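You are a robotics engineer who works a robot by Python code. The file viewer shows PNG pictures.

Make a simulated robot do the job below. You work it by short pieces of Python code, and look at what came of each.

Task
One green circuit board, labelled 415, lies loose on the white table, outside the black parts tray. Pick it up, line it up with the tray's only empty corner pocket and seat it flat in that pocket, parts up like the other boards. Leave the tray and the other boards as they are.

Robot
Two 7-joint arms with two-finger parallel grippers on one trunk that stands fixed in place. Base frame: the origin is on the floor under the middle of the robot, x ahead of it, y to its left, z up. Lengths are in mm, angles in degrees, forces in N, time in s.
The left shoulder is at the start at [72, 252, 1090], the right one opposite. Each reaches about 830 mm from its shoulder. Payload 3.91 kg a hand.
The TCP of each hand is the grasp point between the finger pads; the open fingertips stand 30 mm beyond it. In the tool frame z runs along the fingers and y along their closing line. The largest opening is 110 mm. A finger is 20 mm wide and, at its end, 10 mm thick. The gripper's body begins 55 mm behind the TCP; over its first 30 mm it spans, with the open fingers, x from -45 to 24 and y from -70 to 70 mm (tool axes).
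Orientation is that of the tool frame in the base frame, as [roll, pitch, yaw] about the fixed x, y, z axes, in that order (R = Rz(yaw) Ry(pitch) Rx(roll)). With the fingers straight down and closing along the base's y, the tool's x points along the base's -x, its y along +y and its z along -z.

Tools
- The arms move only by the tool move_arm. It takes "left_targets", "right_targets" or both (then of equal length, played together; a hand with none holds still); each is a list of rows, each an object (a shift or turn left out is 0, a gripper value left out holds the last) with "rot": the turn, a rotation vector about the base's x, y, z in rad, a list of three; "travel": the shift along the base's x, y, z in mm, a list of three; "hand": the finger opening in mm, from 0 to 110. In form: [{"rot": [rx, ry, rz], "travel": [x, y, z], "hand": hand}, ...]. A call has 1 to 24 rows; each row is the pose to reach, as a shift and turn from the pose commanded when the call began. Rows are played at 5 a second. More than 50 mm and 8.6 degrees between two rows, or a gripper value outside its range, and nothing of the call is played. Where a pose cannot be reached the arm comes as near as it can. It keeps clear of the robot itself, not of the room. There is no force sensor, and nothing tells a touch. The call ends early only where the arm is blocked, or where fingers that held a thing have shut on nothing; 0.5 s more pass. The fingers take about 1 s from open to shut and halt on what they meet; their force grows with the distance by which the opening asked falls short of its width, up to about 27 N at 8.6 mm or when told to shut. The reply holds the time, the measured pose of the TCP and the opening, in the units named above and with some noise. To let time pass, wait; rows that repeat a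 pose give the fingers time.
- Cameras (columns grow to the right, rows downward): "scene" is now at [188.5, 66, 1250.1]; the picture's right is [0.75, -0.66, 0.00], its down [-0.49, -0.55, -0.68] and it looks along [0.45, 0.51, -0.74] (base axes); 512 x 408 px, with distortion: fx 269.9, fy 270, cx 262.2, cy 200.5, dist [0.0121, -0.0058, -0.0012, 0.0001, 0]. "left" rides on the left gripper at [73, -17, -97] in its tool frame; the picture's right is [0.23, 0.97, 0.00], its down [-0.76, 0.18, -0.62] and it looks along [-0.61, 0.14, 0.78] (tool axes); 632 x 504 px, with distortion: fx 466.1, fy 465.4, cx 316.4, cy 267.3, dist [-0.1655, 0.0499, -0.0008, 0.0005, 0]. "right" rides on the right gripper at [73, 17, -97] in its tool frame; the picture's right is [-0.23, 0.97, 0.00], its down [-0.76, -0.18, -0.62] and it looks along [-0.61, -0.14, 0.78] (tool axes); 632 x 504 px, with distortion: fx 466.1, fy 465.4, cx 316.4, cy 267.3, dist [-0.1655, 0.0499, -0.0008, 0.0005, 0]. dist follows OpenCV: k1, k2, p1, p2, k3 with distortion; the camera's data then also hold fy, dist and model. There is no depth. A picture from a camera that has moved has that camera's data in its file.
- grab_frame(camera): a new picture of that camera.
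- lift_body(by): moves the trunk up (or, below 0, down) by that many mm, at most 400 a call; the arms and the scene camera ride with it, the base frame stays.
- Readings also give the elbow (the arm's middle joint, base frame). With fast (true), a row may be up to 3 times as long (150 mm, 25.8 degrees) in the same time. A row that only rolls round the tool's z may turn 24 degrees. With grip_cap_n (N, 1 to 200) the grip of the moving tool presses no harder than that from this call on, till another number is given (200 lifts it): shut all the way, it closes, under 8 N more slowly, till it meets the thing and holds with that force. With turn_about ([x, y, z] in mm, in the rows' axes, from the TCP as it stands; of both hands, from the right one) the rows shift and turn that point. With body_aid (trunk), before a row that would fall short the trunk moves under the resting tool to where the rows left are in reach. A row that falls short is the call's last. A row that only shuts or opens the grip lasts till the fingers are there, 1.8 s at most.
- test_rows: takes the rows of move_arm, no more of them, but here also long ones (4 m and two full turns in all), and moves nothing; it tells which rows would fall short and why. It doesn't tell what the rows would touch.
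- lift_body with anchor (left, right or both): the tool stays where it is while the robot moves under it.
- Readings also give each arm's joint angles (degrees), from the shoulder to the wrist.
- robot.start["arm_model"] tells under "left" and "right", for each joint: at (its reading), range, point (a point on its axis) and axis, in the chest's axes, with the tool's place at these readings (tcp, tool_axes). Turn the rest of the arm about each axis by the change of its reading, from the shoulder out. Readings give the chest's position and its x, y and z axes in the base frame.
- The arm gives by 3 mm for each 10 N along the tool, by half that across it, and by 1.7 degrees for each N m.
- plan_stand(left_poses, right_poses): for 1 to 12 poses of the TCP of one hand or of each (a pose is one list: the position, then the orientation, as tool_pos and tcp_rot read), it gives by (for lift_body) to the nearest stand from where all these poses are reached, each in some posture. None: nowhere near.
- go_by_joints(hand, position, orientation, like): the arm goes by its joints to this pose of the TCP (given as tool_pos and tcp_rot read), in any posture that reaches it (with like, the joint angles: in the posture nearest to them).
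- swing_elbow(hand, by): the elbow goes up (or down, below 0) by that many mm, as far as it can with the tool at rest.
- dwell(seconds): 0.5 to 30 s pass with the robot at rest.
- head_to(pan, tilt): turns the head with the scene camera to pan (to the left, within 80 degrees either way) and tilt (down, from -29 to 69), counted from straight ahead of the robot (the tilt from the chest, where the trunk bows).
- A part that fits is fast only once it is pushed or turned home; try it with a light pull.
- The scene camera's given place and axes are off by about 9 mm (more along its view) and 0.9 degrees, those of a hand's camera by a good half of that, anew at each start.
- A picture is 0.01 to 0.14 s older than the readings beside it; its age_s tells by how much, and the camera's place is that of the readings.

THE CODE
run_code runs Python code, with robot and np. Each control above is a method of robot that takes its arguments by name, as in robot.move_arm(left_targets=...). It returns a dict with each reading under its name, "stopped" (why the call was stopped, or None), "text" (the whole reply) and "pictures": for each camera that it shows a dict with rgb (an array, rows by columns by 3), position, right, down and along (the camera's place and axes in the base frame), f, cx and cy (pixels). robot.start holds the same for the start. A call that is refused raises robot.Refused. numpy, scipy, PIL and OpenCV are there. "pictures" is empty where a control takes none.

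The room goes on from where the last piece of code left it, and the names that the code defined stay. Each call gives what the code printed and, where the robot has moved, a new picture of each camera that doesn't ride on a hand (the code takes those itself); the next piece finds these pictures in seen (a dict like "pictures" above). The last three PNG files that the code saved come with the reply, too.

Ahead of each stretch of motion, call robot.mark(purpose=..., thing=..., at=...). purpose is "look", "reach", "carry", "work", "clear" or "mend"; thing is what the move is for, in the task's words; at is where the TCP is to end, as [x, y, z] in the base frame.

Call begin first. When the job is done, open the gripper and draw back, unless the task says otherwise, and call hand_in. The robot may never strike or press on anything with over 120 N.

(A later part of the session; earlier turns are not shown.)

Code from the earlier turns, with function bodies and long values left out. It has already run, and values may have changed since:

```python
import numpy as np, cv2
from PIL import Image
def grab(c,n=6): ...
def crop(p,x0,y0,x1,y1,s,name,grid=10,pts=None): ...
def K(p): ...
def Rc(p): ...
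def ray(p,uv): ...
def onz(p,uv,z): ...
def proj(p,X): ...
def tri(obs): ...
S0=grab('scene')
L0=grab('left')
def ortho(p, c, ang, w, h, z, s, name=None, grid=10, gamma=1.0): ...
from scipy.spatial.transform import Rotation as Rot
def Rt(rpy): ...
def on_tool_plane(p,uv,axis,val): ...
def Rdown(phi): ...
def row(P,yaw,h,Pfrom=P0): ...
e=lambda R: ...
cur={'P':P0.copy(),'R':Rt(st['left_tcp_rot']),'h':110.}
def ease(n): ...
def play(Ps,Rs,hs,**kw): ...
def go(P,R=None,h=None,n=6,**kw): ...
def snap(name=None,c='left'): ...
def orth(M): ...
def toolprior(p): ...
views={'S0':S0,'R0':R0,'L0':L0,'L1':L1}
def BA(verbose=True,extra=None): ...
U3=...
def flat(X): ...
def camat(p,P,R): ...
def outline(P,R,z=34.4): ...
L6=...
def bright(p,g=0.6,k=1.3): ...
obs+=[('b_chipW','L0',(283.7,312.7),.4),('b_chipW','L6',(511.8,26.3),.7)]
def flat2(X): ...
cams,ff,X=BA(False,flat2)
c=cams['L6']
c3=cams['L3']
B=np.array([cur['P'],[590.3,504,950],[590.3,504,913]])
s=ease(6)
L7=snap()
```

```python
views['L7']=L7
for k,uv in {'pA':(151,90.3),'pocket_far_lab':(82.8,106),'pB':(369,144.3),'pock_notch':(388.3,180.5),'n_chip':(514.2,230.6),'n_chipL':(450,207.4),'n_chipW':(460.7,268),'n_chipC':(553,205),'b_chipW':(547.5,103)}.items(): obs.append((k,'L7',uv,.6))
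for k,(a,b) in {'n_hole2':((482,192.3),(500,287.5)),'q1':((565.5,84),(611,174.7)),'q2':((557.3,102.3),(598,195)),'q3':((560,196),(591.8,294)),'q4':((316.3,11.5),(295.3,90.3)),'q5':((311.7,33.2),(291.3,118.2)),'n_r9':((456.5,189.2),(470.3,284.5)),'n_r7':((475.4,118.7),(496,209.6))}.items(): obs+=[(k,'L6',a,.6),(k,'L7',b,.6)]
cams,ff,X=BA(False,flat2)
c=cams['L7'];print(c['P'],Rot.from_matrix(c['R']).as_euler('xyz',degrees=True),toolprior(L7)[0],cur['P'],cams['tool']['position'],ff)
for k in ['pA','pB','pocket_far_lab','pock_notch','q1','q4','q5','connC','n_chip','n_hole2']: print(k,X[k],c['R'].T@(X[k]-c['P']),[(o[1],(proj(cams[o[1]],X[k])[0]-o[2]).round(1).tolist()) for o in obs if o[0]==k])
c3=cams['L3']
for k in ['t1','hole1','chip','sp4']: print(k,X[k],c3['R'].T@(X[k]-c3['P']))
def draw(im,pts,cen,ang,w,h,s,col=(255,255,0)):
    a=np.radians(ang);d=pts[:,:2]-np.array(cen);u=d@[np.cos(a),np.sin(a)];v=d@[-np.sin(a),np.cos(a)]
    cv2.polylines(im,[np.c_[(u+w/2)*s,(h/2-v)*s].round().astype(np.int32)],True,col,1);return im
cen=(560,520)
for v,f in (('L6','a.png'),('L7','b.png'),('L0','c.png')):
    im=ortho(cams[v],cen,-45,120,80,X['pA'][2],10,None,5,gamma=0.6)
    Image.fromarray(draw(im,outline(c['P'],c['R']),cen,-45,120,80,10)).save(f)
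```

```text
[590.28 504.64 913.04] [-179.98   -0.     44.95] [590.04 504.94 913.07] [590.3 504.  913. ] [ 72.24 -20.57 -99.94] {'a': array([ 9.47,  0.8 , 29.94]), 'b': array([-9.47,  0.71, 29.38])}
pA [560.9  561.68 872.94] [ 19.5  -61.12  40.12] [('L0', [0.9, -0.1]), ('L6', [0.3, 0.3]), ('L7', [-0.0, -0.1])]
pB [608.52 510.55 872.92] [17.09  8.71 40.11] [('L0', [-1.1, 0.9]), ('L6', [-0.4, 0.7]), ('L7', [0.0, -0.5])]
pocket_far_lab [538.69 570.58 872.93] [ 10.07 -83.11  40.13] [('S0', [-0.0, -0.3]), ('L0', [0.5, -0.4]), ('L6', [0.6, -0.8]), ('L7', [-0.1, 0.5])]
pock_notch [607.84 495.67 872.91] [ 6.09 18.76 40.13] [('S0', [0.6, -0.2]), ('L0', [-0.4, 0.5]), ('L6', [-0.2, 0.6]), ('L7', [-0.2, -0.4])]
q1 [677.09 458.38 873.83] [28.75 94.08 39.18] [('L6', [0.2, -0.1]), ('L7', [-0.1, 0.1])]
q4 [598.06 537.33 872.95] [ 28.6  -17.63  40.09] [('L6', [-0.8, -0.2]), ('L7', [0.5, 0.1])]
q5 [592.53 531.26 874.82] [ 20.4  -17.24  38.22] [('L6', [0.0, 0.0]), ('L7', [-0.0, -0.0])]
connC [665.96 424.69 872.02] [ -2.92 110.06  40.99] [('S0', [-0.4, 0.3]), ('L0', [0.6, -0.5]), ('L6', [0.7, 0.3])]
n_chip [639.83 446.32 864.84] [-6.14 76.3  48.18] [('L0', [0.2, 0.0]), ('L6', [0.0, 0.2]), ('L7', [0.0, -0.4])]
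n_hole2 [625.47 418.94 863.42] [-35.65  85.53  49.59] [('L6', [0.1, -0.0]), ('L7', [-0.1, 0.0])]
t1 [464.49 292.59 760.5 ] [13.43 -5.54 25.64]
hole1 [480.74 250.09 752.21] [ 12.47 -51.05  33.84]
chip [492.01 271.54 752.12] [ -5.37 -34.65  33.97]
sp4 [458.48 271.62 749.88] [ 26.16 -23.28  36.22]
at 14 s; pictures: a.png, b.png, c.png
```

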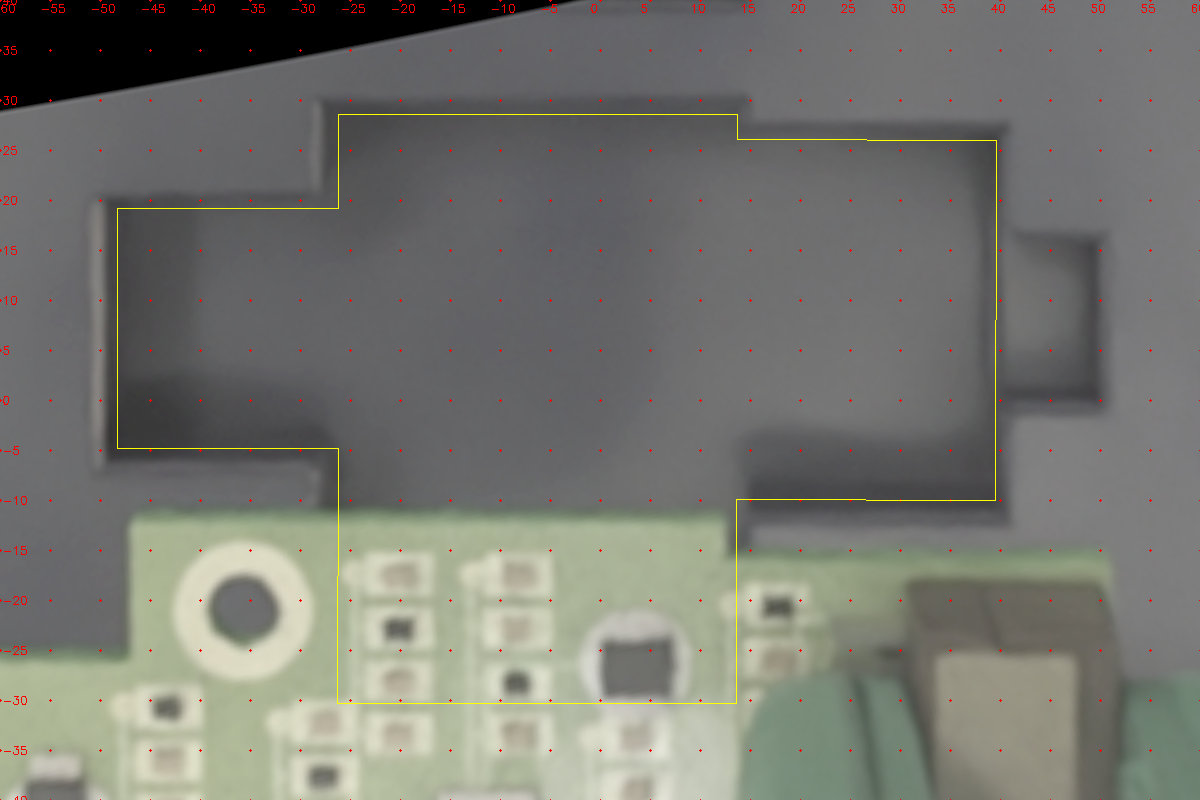

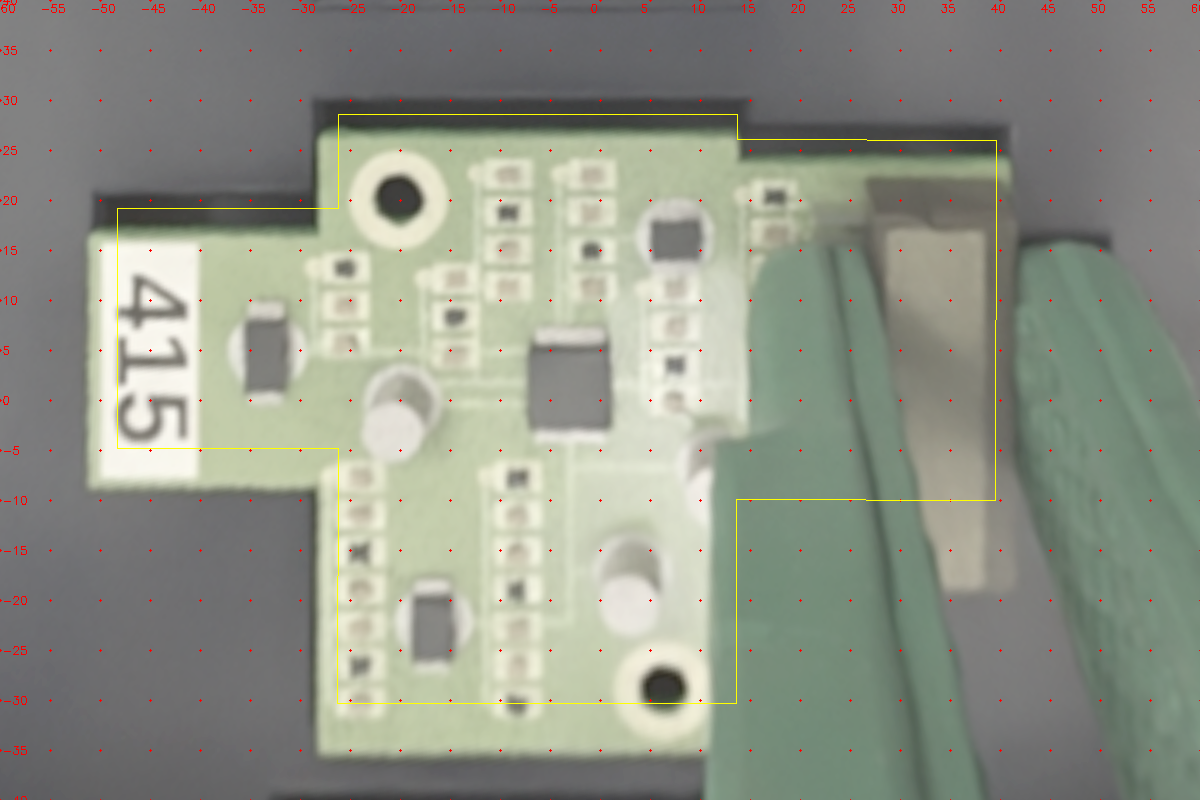

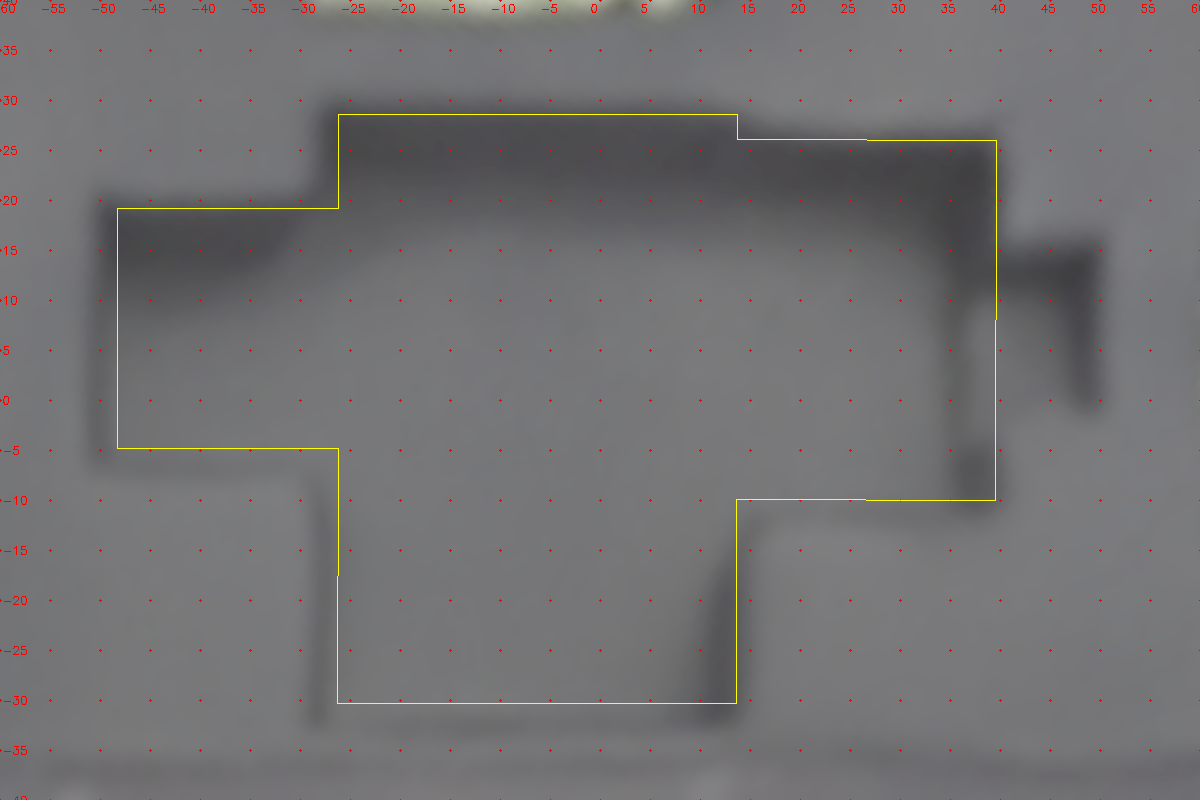

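```python
robot.mark(purpose='carry',thing='green circuit board 415 into the empty corner pocket',at=[588.4,505.3,903])
q=np.array([0,7,35.]);Rf=Rdown(45);Ps=[];Rs=[]
for z,th in [(911.5,0),(909,0),(906.5,0),(904.5,.8),(903.5,2),(903.3,2.8)]:
    R=Rf@Rot.from_euler('x',-th,degrees=True).as_matrix();Rs.append(R);Ps.append(np.array([589.7,504.05,z])+Rf@q-R@q)
print(Ps[-1])
play(Ps,Rs,[0]*6)
L8=snap();crop(bright(L8,.7,1.15),0,0,632,400,2.2,'a.png',0)
crop(bright(L8),70,70,420,290,4,'b.png',20)
def track(pa,pb,uv,h=9,s=14):
    x,y=int(round(uv[0])),int(round(uv[1]));g=lambda p:cv2.cvtColor(p['rgb'],cv2.COLOR_RGB2GRAY)
    m=cv2.matchTemplate(g(pb)[y-h-s:y+h+s+1,x-h-s:x+h+s+1],g(pa)[y-h:y+h+1,x-h:x+h+1],cv2.TM_CCOEFF_NORMED)
    j,i=np.unravel_index(m[1:-1,1:-1].argmax(),(2*s-1,2*s-1));i+=1;j+=1
    f=lambda a,b,c:0.5*(a-c)/(a-2*b+c)
    return np.array([i-s+f(*m[j,i-1:i+2]),j-s+f(*m[j-1:j+2,i])]),m[j,i]
for k in ['chip','chipL','chipW','chipC','hole1']: print(k,*track(L7,L8,U3[k],14))
```

```text
[588.5  505.25 902.92]
t: 15.6
left_tool_pos: [587.1, 507.4, 902.5]
left_tcp_rot: [177.4, -0.3, 45.1]
left_finger_gap: 12.3
left_joint angles: [-37.6, 125.9, 50.9, 65.4, 112.3, -74.7, -130.8]
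left_elbow: [276.9, 506.6, 1151.5]
right_tool_pos: [361.8, 43.5, 1110.5]
right_tcp_rot: [180.0, 0.0, -180.0]
right_finger_gap: 110.0
right_joint angles: [133.8, 2.2, -66.0, 98.1, -72.2, 111.5, -77.8]
right_elbow: [391.7, -238.6, 1180.1]
left joints allow a turn about the tool's z of: [40.0, -320.0]
trunk travel left (down, up): [-355.0, 160.0]
chest position: [55.1, -1.1, 1100.2]
chest axes: [[0.8619, -0.0001, -0.507], [0.0, 1.0, -0.0001], [0.507, 0.0001, 0.8619]]
head pan, tilt: [48.7, 47.5]
chip [0.16 0.04] 0.9914747
chipL [-0.1  -0.03] 0.9934582
chipW [-0.09 -0.04] 0.98676103
chipC [-0.05 -0.04] 0.99366003
hole1 [0.02 0.27] 0.968511
at 16 s; pictures: scene, a.png, b.png
```

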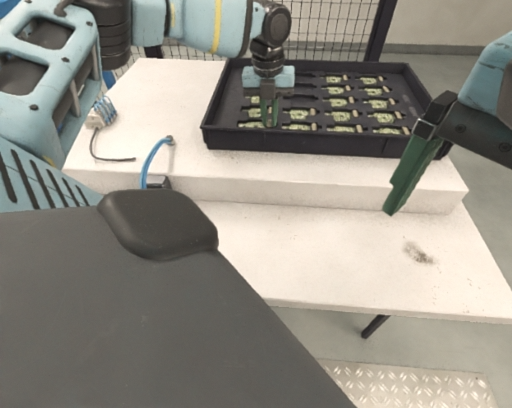

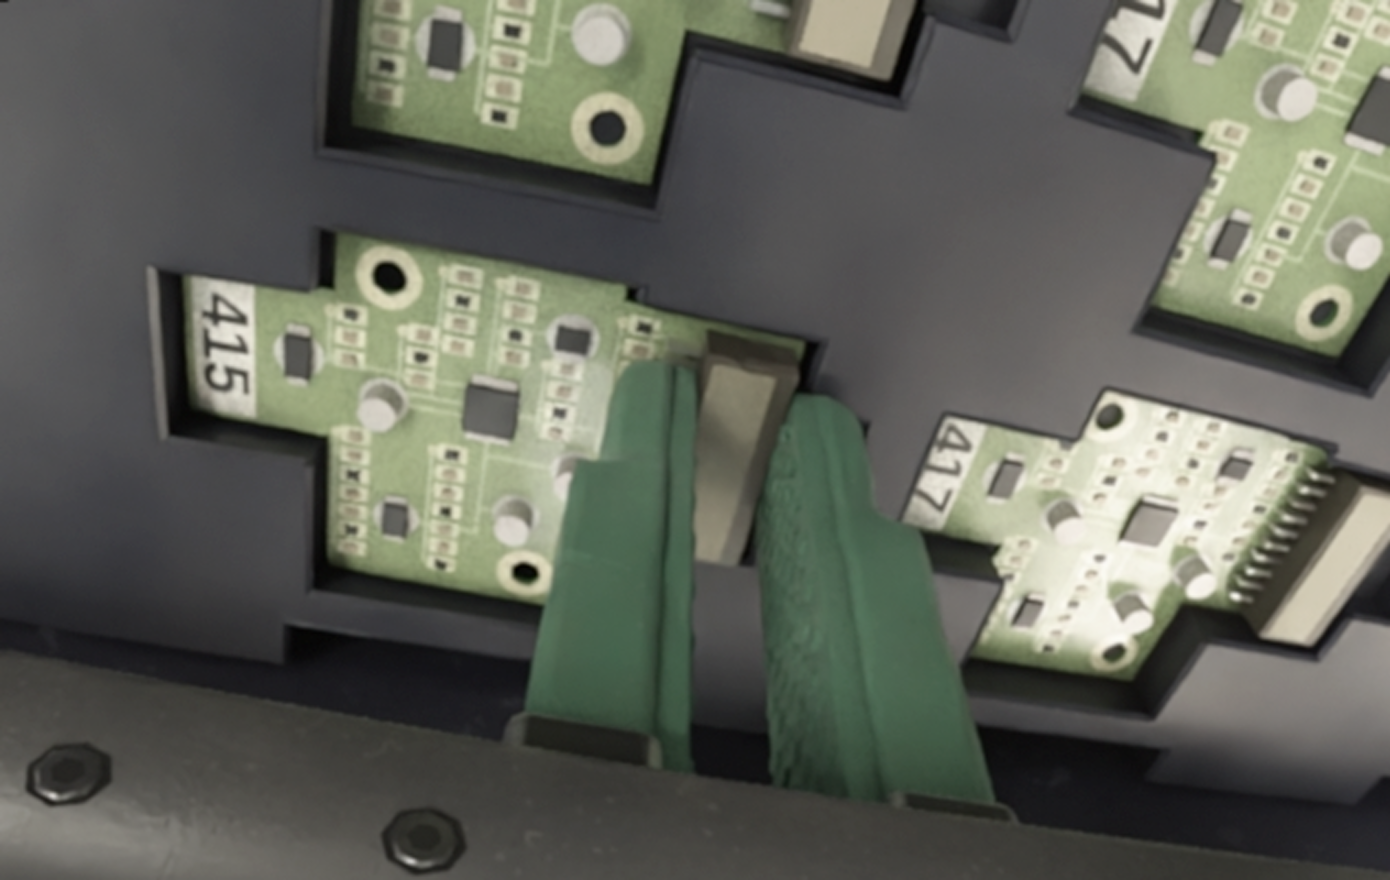

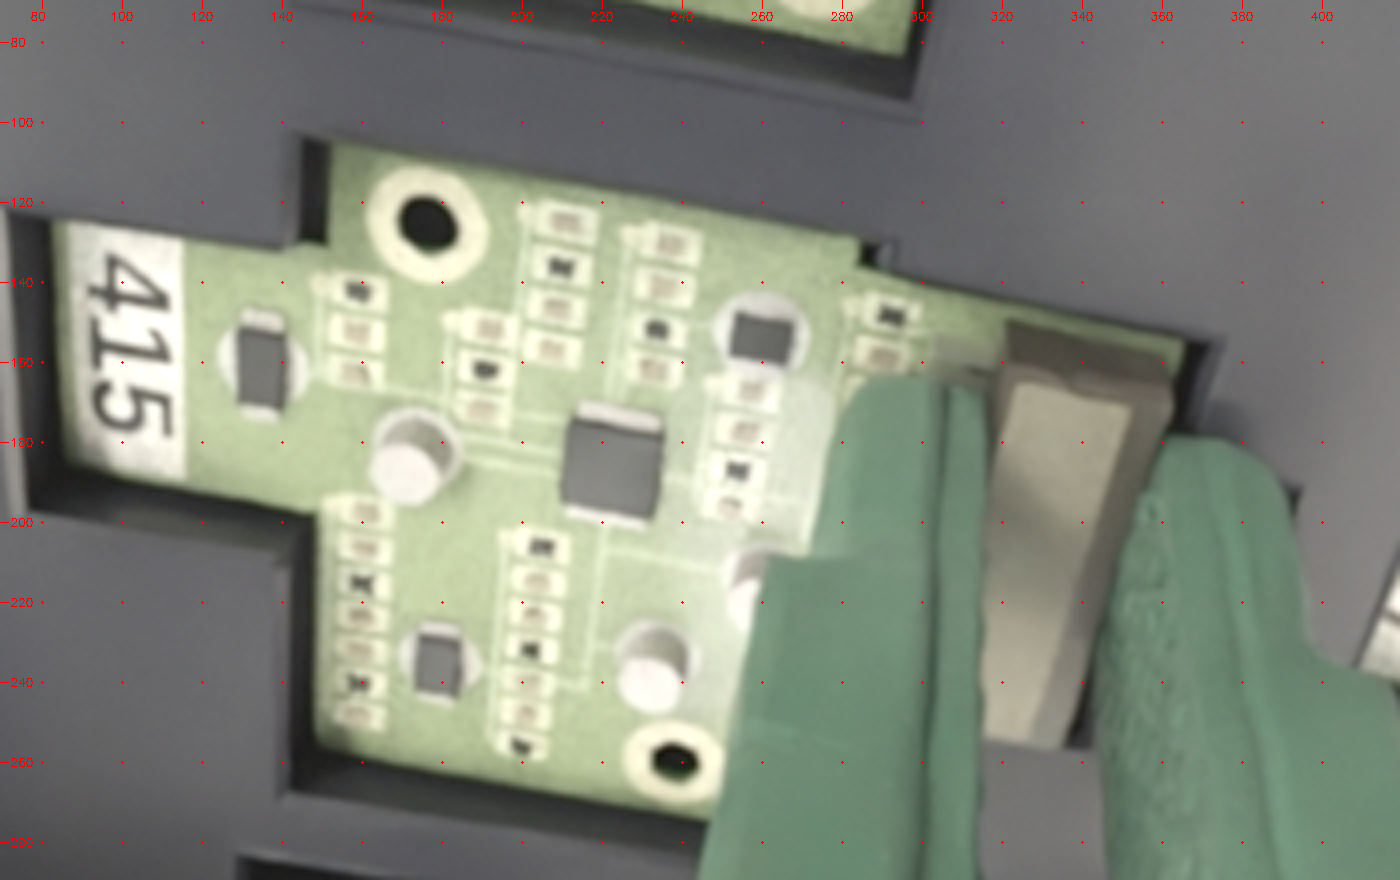

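```python
robot.mark(purpose='clear',thing='green circuit board 415',at=[float(v) for v in cur['P']])
play([cur['P']],[cur['R']],[18])
L9=snap();crop(bright(L9,.7,1.15),0,0,632,400,2.2,'a.png',0)
crop(bright(L9),60,70,410,290,4,'b.png',20)
for k in ['chip','chipL','chipW','chipC','hole1']: print(k,*track(L8,L9,U3[k],12))
for uv in [(276,58),(202,30),(558,110),(523,238)]: print(*track(L8,L9,uv,12))
```

```text
t: 16.2
left_tool_pos: [587.2, 507.3, 902.7]
left_tcp_rot: [177.4, -0.3, 45.1]
left_finger_gap: 18.2
left_joint angles: [-37.6, 125.9, 50.9, 65.4, 112.3, -74.7, -130.8]
left_elbow: [276.9, 506.6, 1151.5]
right_tool_pos: [361.9, 43.4, 1110.4]
right_tcp_rot: [180.0, 0.0, -180.0]
right_finger_gap: 110.0
right_joint angles: [133.8, 2.2, -66.0, 98.1, -72.2, 111.5, -77.8]
right_elbow: [391.7, -238.6, 1180.1]
left joints allow a turn about the tool's z of: [40.0, -320.0]
trunk travel left (down, up): [-355.0, 160.0]
chest position: [55.2, -1.2, 1100.2]
chest axes: [[0.8619, 0.0, -0.5071], [0.0, 1.0, 0.0], [0.5071, 0.0, 0.8619]]
head pan, tilt: [48.7, 47.5]
chip [ 2.06 -5.32] 0.9218442
chipL [ 2.84 -3.53] 0.9650538
chipW [ 1.97 -4.83] 0.950332
chipC [ 1.92 -5.53] 0.9169674
hole1 [ 2.33 -3.63] 0.914396
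[-0.95 -0.23] 0.9934523
[-0.74 -0.13] 0.9894268
[-0.82 -0.55] 0.9806483
[-0.79 -0.33] 0.97639143
at 16 s; pictures: scene, a.png, b.png
```

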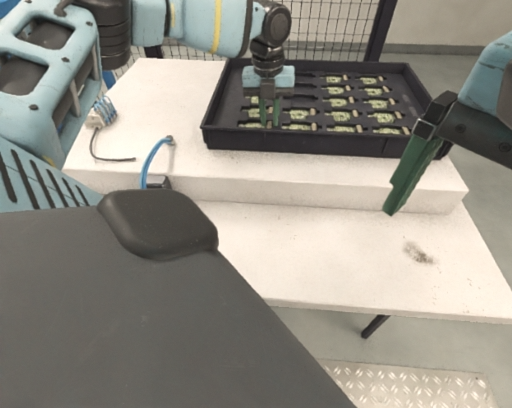

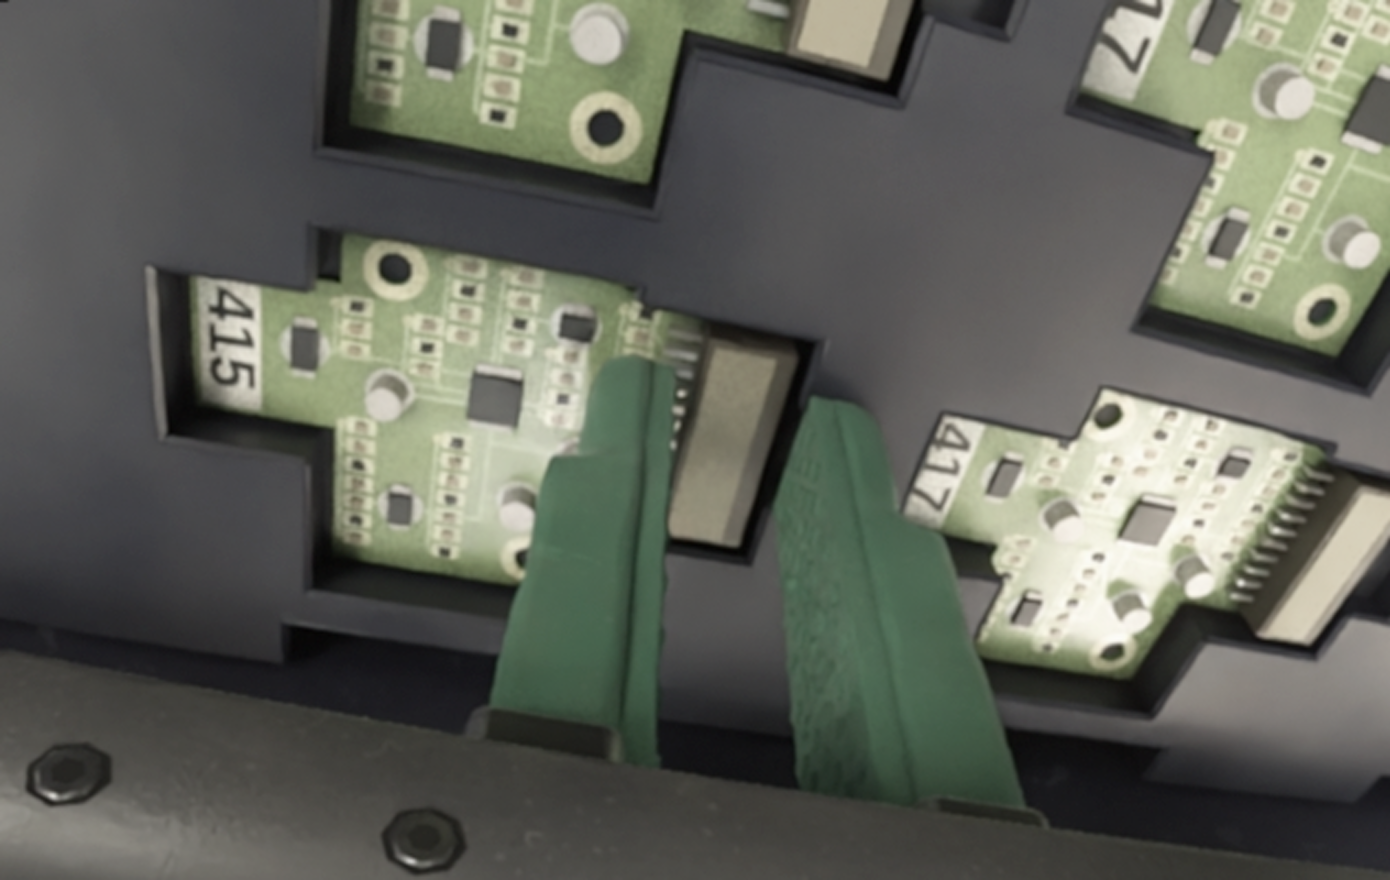

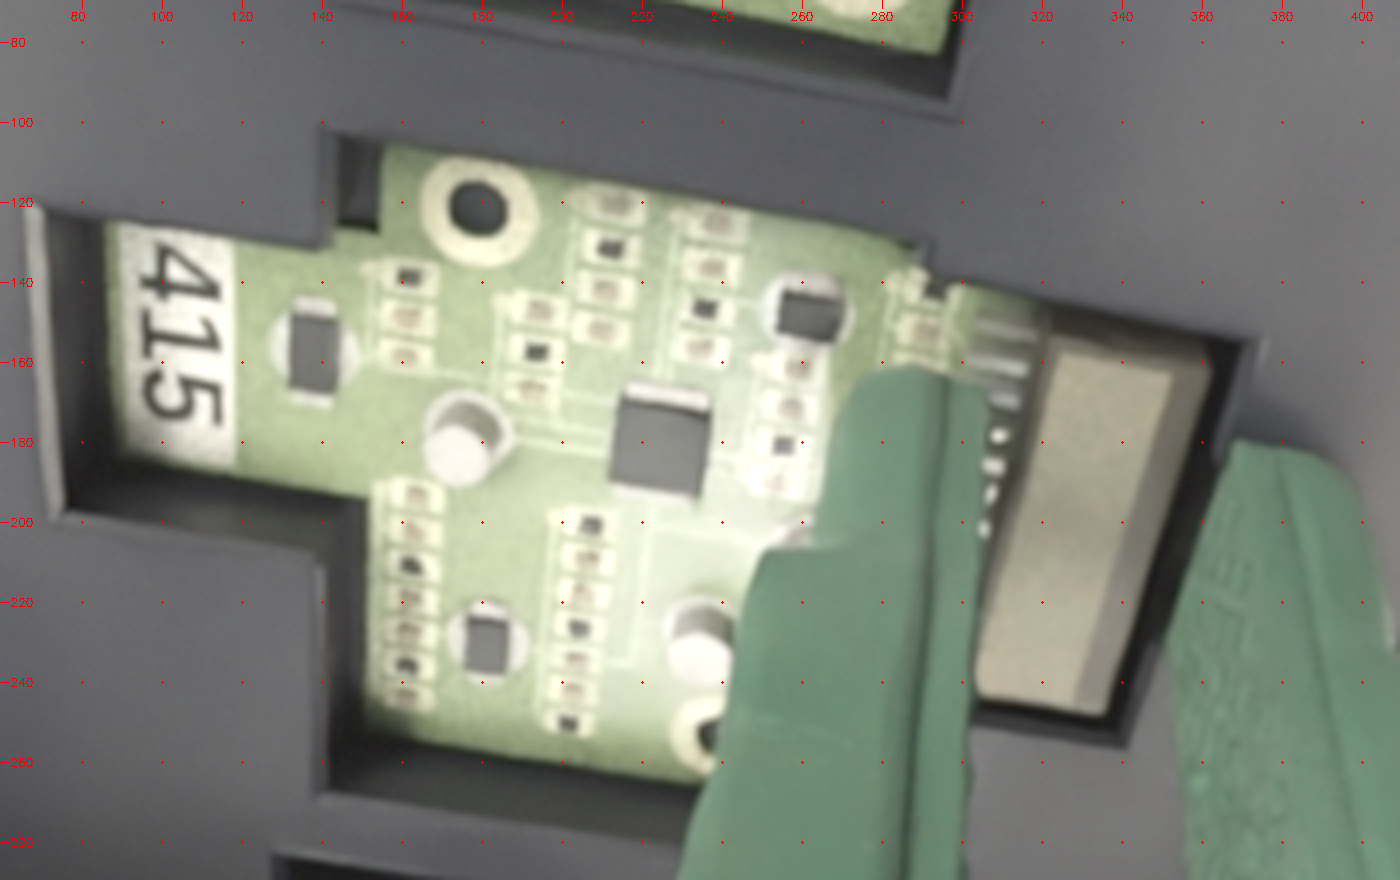

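```python
robot.mark(purpose='clear',thing='green circuit board 415',at=[586,501,1010])
s=ease(7);A=cur['P'].copy();E=np.array([586,501,1010.])
Ps=[A+(E-A)*np.array([t*t,t*t,t]) for t in s];Rs=[Rf@Rot.from_euler('x',-2.8*(1-t),degrees=True).as_matrix() for t in s]
play(Ps,Rs,[18,18,30,50,68,80,80])
L10=snap();crop(bright(L10,.7,1.15),0,0,632,400,2.2,'a.png',0)
S10=grab('scene');crop(S10,190,50,460,170,5,'b.png',20)
c=camat(L10,*toolprior(L10))
ortho(c,(600,480),-45,240,90,863.6,6,'c.png',10,gamma=0.7);
```

```text
t: 18.1
left_tool_pos: [584.8, 502.6, 1009.1]
left_tcp_rot: [179.9, -0.2, 45.0]
left_finger_gap: 79.8
left_joint angles: [-27.5, 129.0, 51.5, 61.9, 113.0, -88.4, -131.0]
left_elbow: [275.1, 496.3, 1194.9]
right_tool_pos: [361.9, 43.5, 1110.4]
right_tcp_rot: [180.0, 0.0, -180.0]
right_finger_gap: 110.0
right_joint angles: [133.8, 2.2, -66.0, 98.1, -72.2, 111.5, -77.8]
right_elbow: [391.7, -238.6, 1180.1]
left joints allow a turn about the tool's z of: [40.0, -310.0]
trunk travel left (down, up): [-355.0, 160.0]
chest position: [55.2, -1.2, 1100.2]
chest axes: [[0.8619, 0.0, -0.5071], [0.0, 1.0, 0.0], [0.5071, 0.0, 0.8619]]
head pan, tilt: [48.7, 47.5]
at 18 s; pictures: scene, a.png, b.png, c.png
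```

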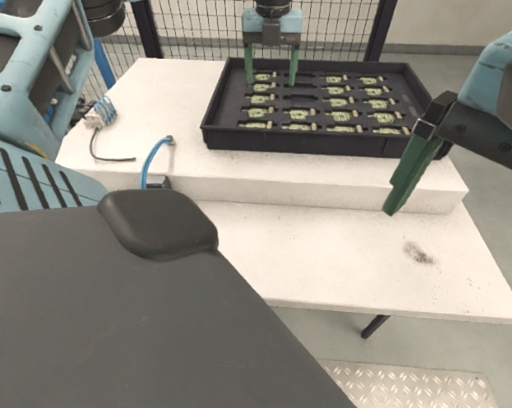

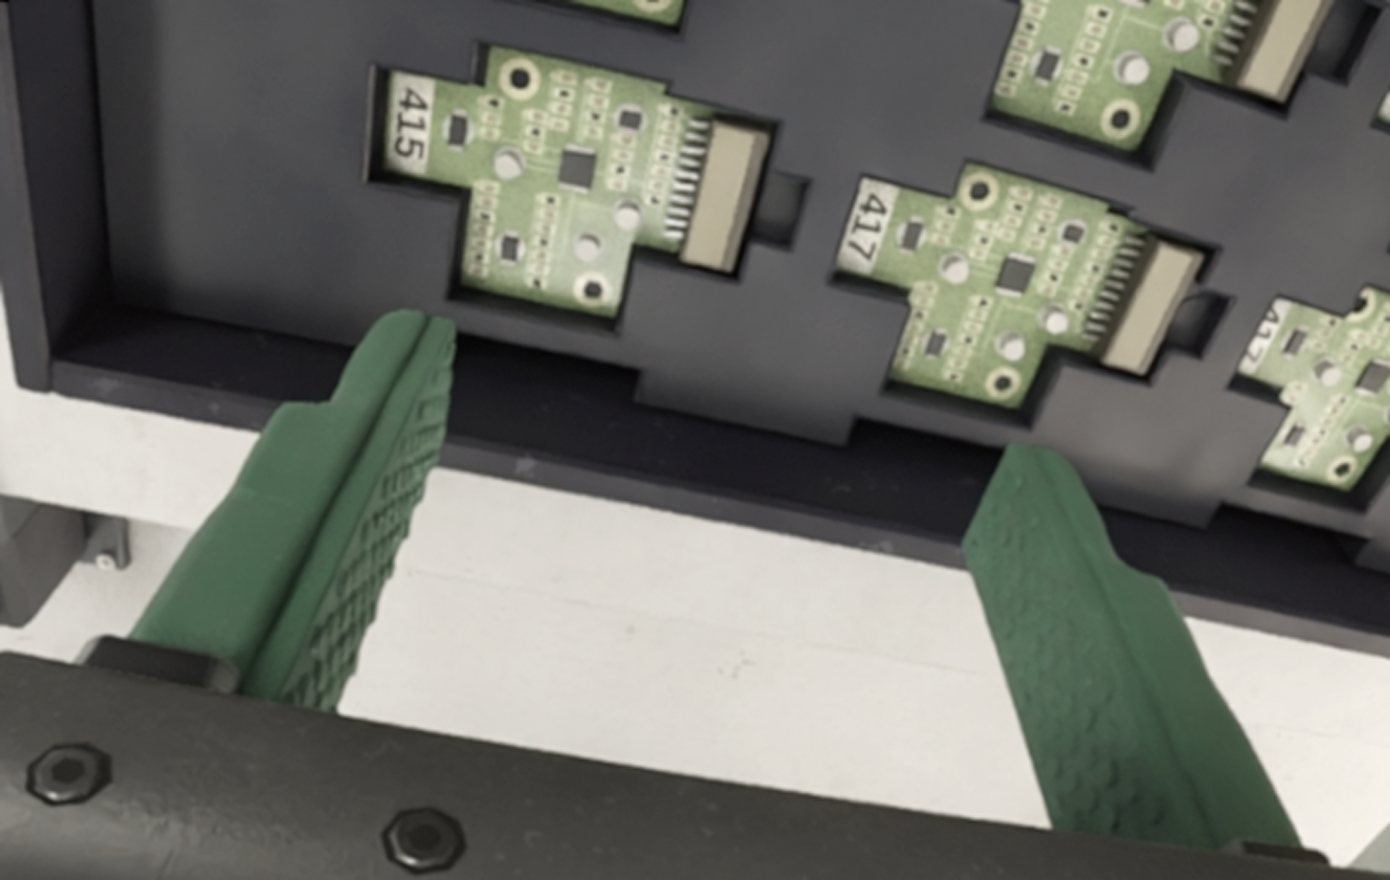

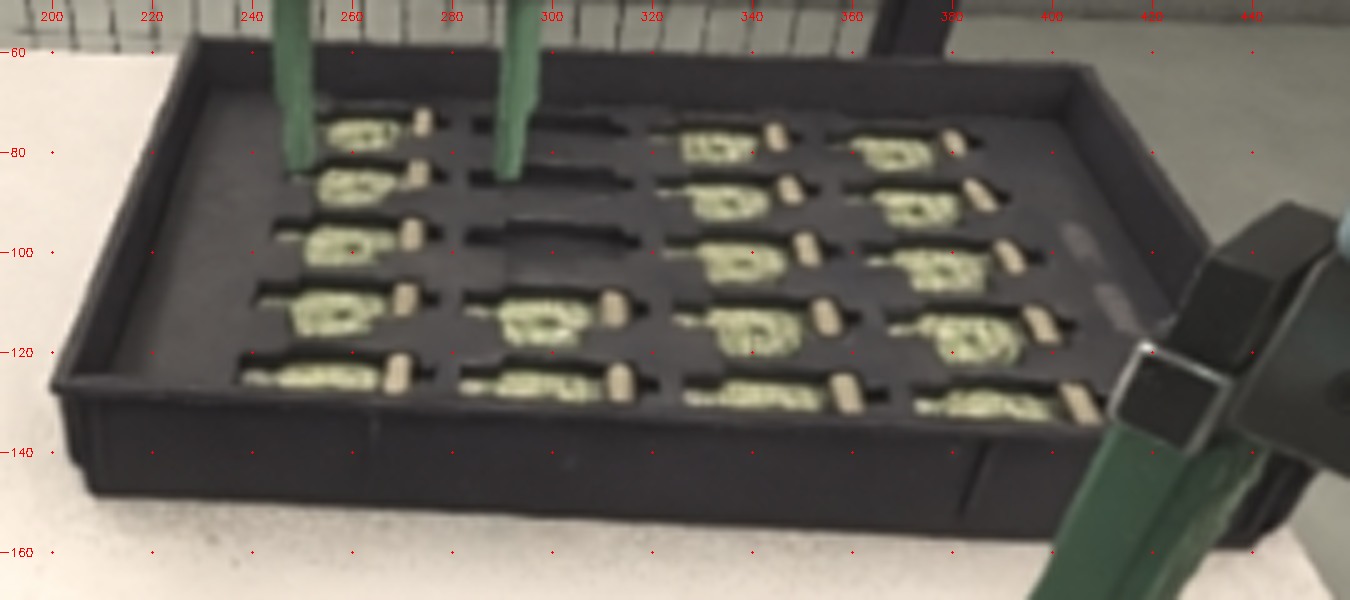

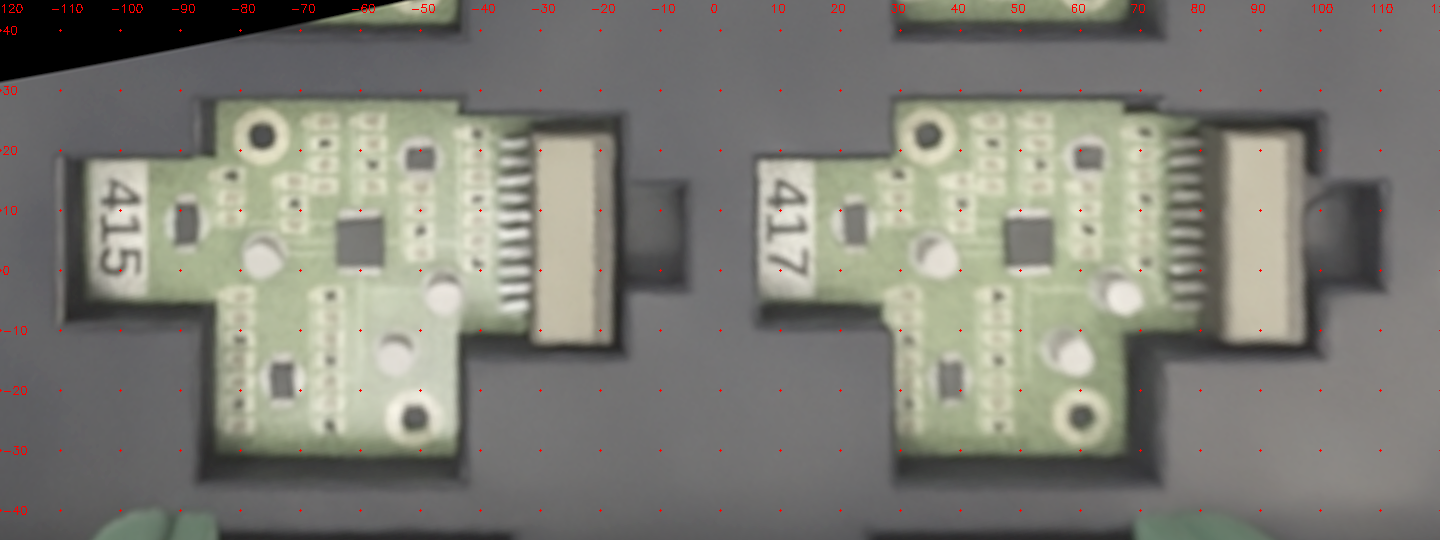

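```python
c10=camat(L10,*toolprior(L10));c9=camat(L9,*toolprior(L9))
def from_ortho(px,py):
    u=px/6-120;v=45-py/6;return proj(c10,[600+(u+v)*.70711,480+(v-u)*.70711,863.6])[0]
for k,o,uv in [('chip',(360,243),(224.6,181)),('chipL',(186,224),(137.6,157.2)),('chipW',(283,382),(181.1,230.7)),('chipC',(420,158),(262,148.3)),('hole1',(262,137),(179.1,121.7)),
  ('neighbour chip',(1029,242),(1149/2.2-.5,521/2.2-.5)),('neighbour chipL',(855,223),(1003/2.2-.5,479/2.2-.5)),('neighbour chipW',(951,381),(1027/2.2-.5,610/2.2-.5))]:
    print(k,*tri([(c10,from_ortho(*o)),(c9,uv)]))
print('conn 415',tri([(c10,from_ortho(566,238)),(cams['S0'],(269.2,124.2))]))
print('conn 417',tri([(c10,from_ortho(1257,236)),(cams['S0'],(313.6,126.2))]))
for uv in [(205,128),(230,60),(405,66),(340,115),(300,113)]: print(*track(S0,S10,uv,8,4))
```

```text
chip [561.44 526.08 866.37] [array([-0., -0.]), array([0., 0.])]
chipL [543.22 548.47 865.78] [array([0.1, 0.1]), array([-0.2, -0.1])]
chipW [535.94 518.79 865.62] [array([-0.2, -0.1]), array([0.3, 0.1])]
chipC [578.57 529.09 867.28] [array([0.2, 0. ]), array([-0.3, -0. ])]
hole1 [562.2  549.8  865.65] [array([0., 0.]), array([-0., -0.])]
neighbour chip [639.61 447.68 865.23] [array([ 0., -0.]), array([-0.,  0.])]
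neighbour chipL [621.01 470.65 866.17] [array([-0.7,  0.4]), array([ 1.1, -0.6])]
neighbour chipW [614.12 440.27 864.7 ] [array([-0.1,  0. ]), array([ 0.1, -0.1])]
conn 415 (array([587.75, 503.81, 873.11]), [array([1.9, 0.3]), array([-0.4,  0. ])])
conn 417 (array([666.49, 425.08, 872.17]), [array([1.7, 0.4]), array([-0.4,  0.2])])
[-0.06 -0.13] 0.9981657
[ 0.06 -0.17] 0.9974685
[ 0.19 -0.28] 0.9954356
[ 0.16 -0.06] 0.9818505
[-0.01 -0.05] 0.98754555
at 18 s; pictures: none, as the robot has not moved
```

```python
def match(ca,cb,Xw,h=5,s=2.5,res=10):
    a=ortho(ca,Xw,-45,2*h,2*h,Xw[2],res,grid=0);b=ortho(cb,Xw,-45,2*(h+s),2*(h+s),Xw[2],res,grid=0)
    g=lambda i:cv2.GaussianBlur(cv2.cvtColor(i,cv2.COLOR_RGB2GRAY).astype(np.float32),(0,0),2)
    hp=lambda i:g(i)-cv2.GaussianBlur(g(i),(0,0),15)
    m=cv2.matchTemplate(hp(b),hp(a),cv2.TM_CCOEFF_NORMED);j,i=np.unravel_index(m.argmax(),m.shape)
    u=i/res-s;v=s-j/res
    return proj(ca,Xw)[0],proj(cb,np.array(Xw)+[(u+v)*.70711,(v-u)*.70711,0])[0],m.max()
views['L9']=L9;views['L10']=L10
def W(px,py): return onz(c10,from_ortho(px,py),863.6)
new={'s_h1':W(262,137),'s_r8':W(330,310),'s_r9':W(330,405),'s_r10':W(240,390),'s_lab':W(122,228),'s_r7':W(295,205),'m_r8':W(998,310),'m_r9':W(998,405),'m_h2':W(1081,417),'m_r7':W(963,205),'m_r3':W(1040,165)}
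for k,Xw in new.items():
    a,b,q_=match(c10,c9,Xw,h=4);print(k,round(float(q_),2),end='; ')
    if q_>0.6:
        obs+=[(k,'L10',tuple(a),.3),(k,'L9',tuple(b),.3)]
        if k[0]=='m':
            for v in('L6','L7'):
                a,b,q_=match(c10,cams[v],Xw,h=4)
                if q_>.6: obs.append((k,v,tuple(b),.3))
for k,uv in {'A_h2':(276.3,52.3),'A_r9':(232,40)}.items():
    a,b,q_=match(cams['L7'],c9,onz(cams['L7'],uv,863.6),h=4);obs+=[(k,'L7',tuple(a),.3),(k,'L9',tuple(b),.3)]
obs+=[('pA','L9',(139.5,101),.7),('pocket_far_lab','L9',(65.8,120.8),.7),('pB','L9',(376,154.5),.7),('pC','L9',(342.3,257),.7),('pE','L9',(72,200.5),.7)]
def flat3(X):
    z=np.array([X[k][2] for k in X if k[:2] in('m_','A_')]);return np.concatenate([flat2(X),(z-z.mean())/.2])
cams,ff,X=BA(False,flat3);print()
for k in X:
    if k[:2] in('s_','m_','A_') or k=='pA': print(k,X[k])
```

```text
s_h1 0.97; s_r8 0.88; s_r9 0.91; s_r10 0.77; s_lab 0.95; s_r7 0.9; m_r8 0.64; m_r9 0.61; m_h2 0.95; m_r7 0.69; m_r3 0.72; 
A_h2 [597.22 548.61 863.21]
A_r9 [587.83 559.06 863.21]
m_h2 [625.23 419.01 863.27]
m_r3 [650.15 453.77 863.19]
m_r7 [636.28 458.13 863.22]
m_r8 [628.2  441.62 863.18]
m_r9 [616.8  430.38 863.23]
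pA [560.59 561.92 872.93]
s_h1 [561.62 548.96 863.48]
s_lab [534.28 554.7  863.2 ]
s_r10 [529.   521.71 863.13]
s_r7 [557.45 537.05 863.36]
s_r8 [549.13 520.5  863.2 ]
s_r9 [537.97 509.32 863.37]
at 18 s; pictures: none, as the robot has not moved
```

Request:
hand_in()

```text
Handed in.
```

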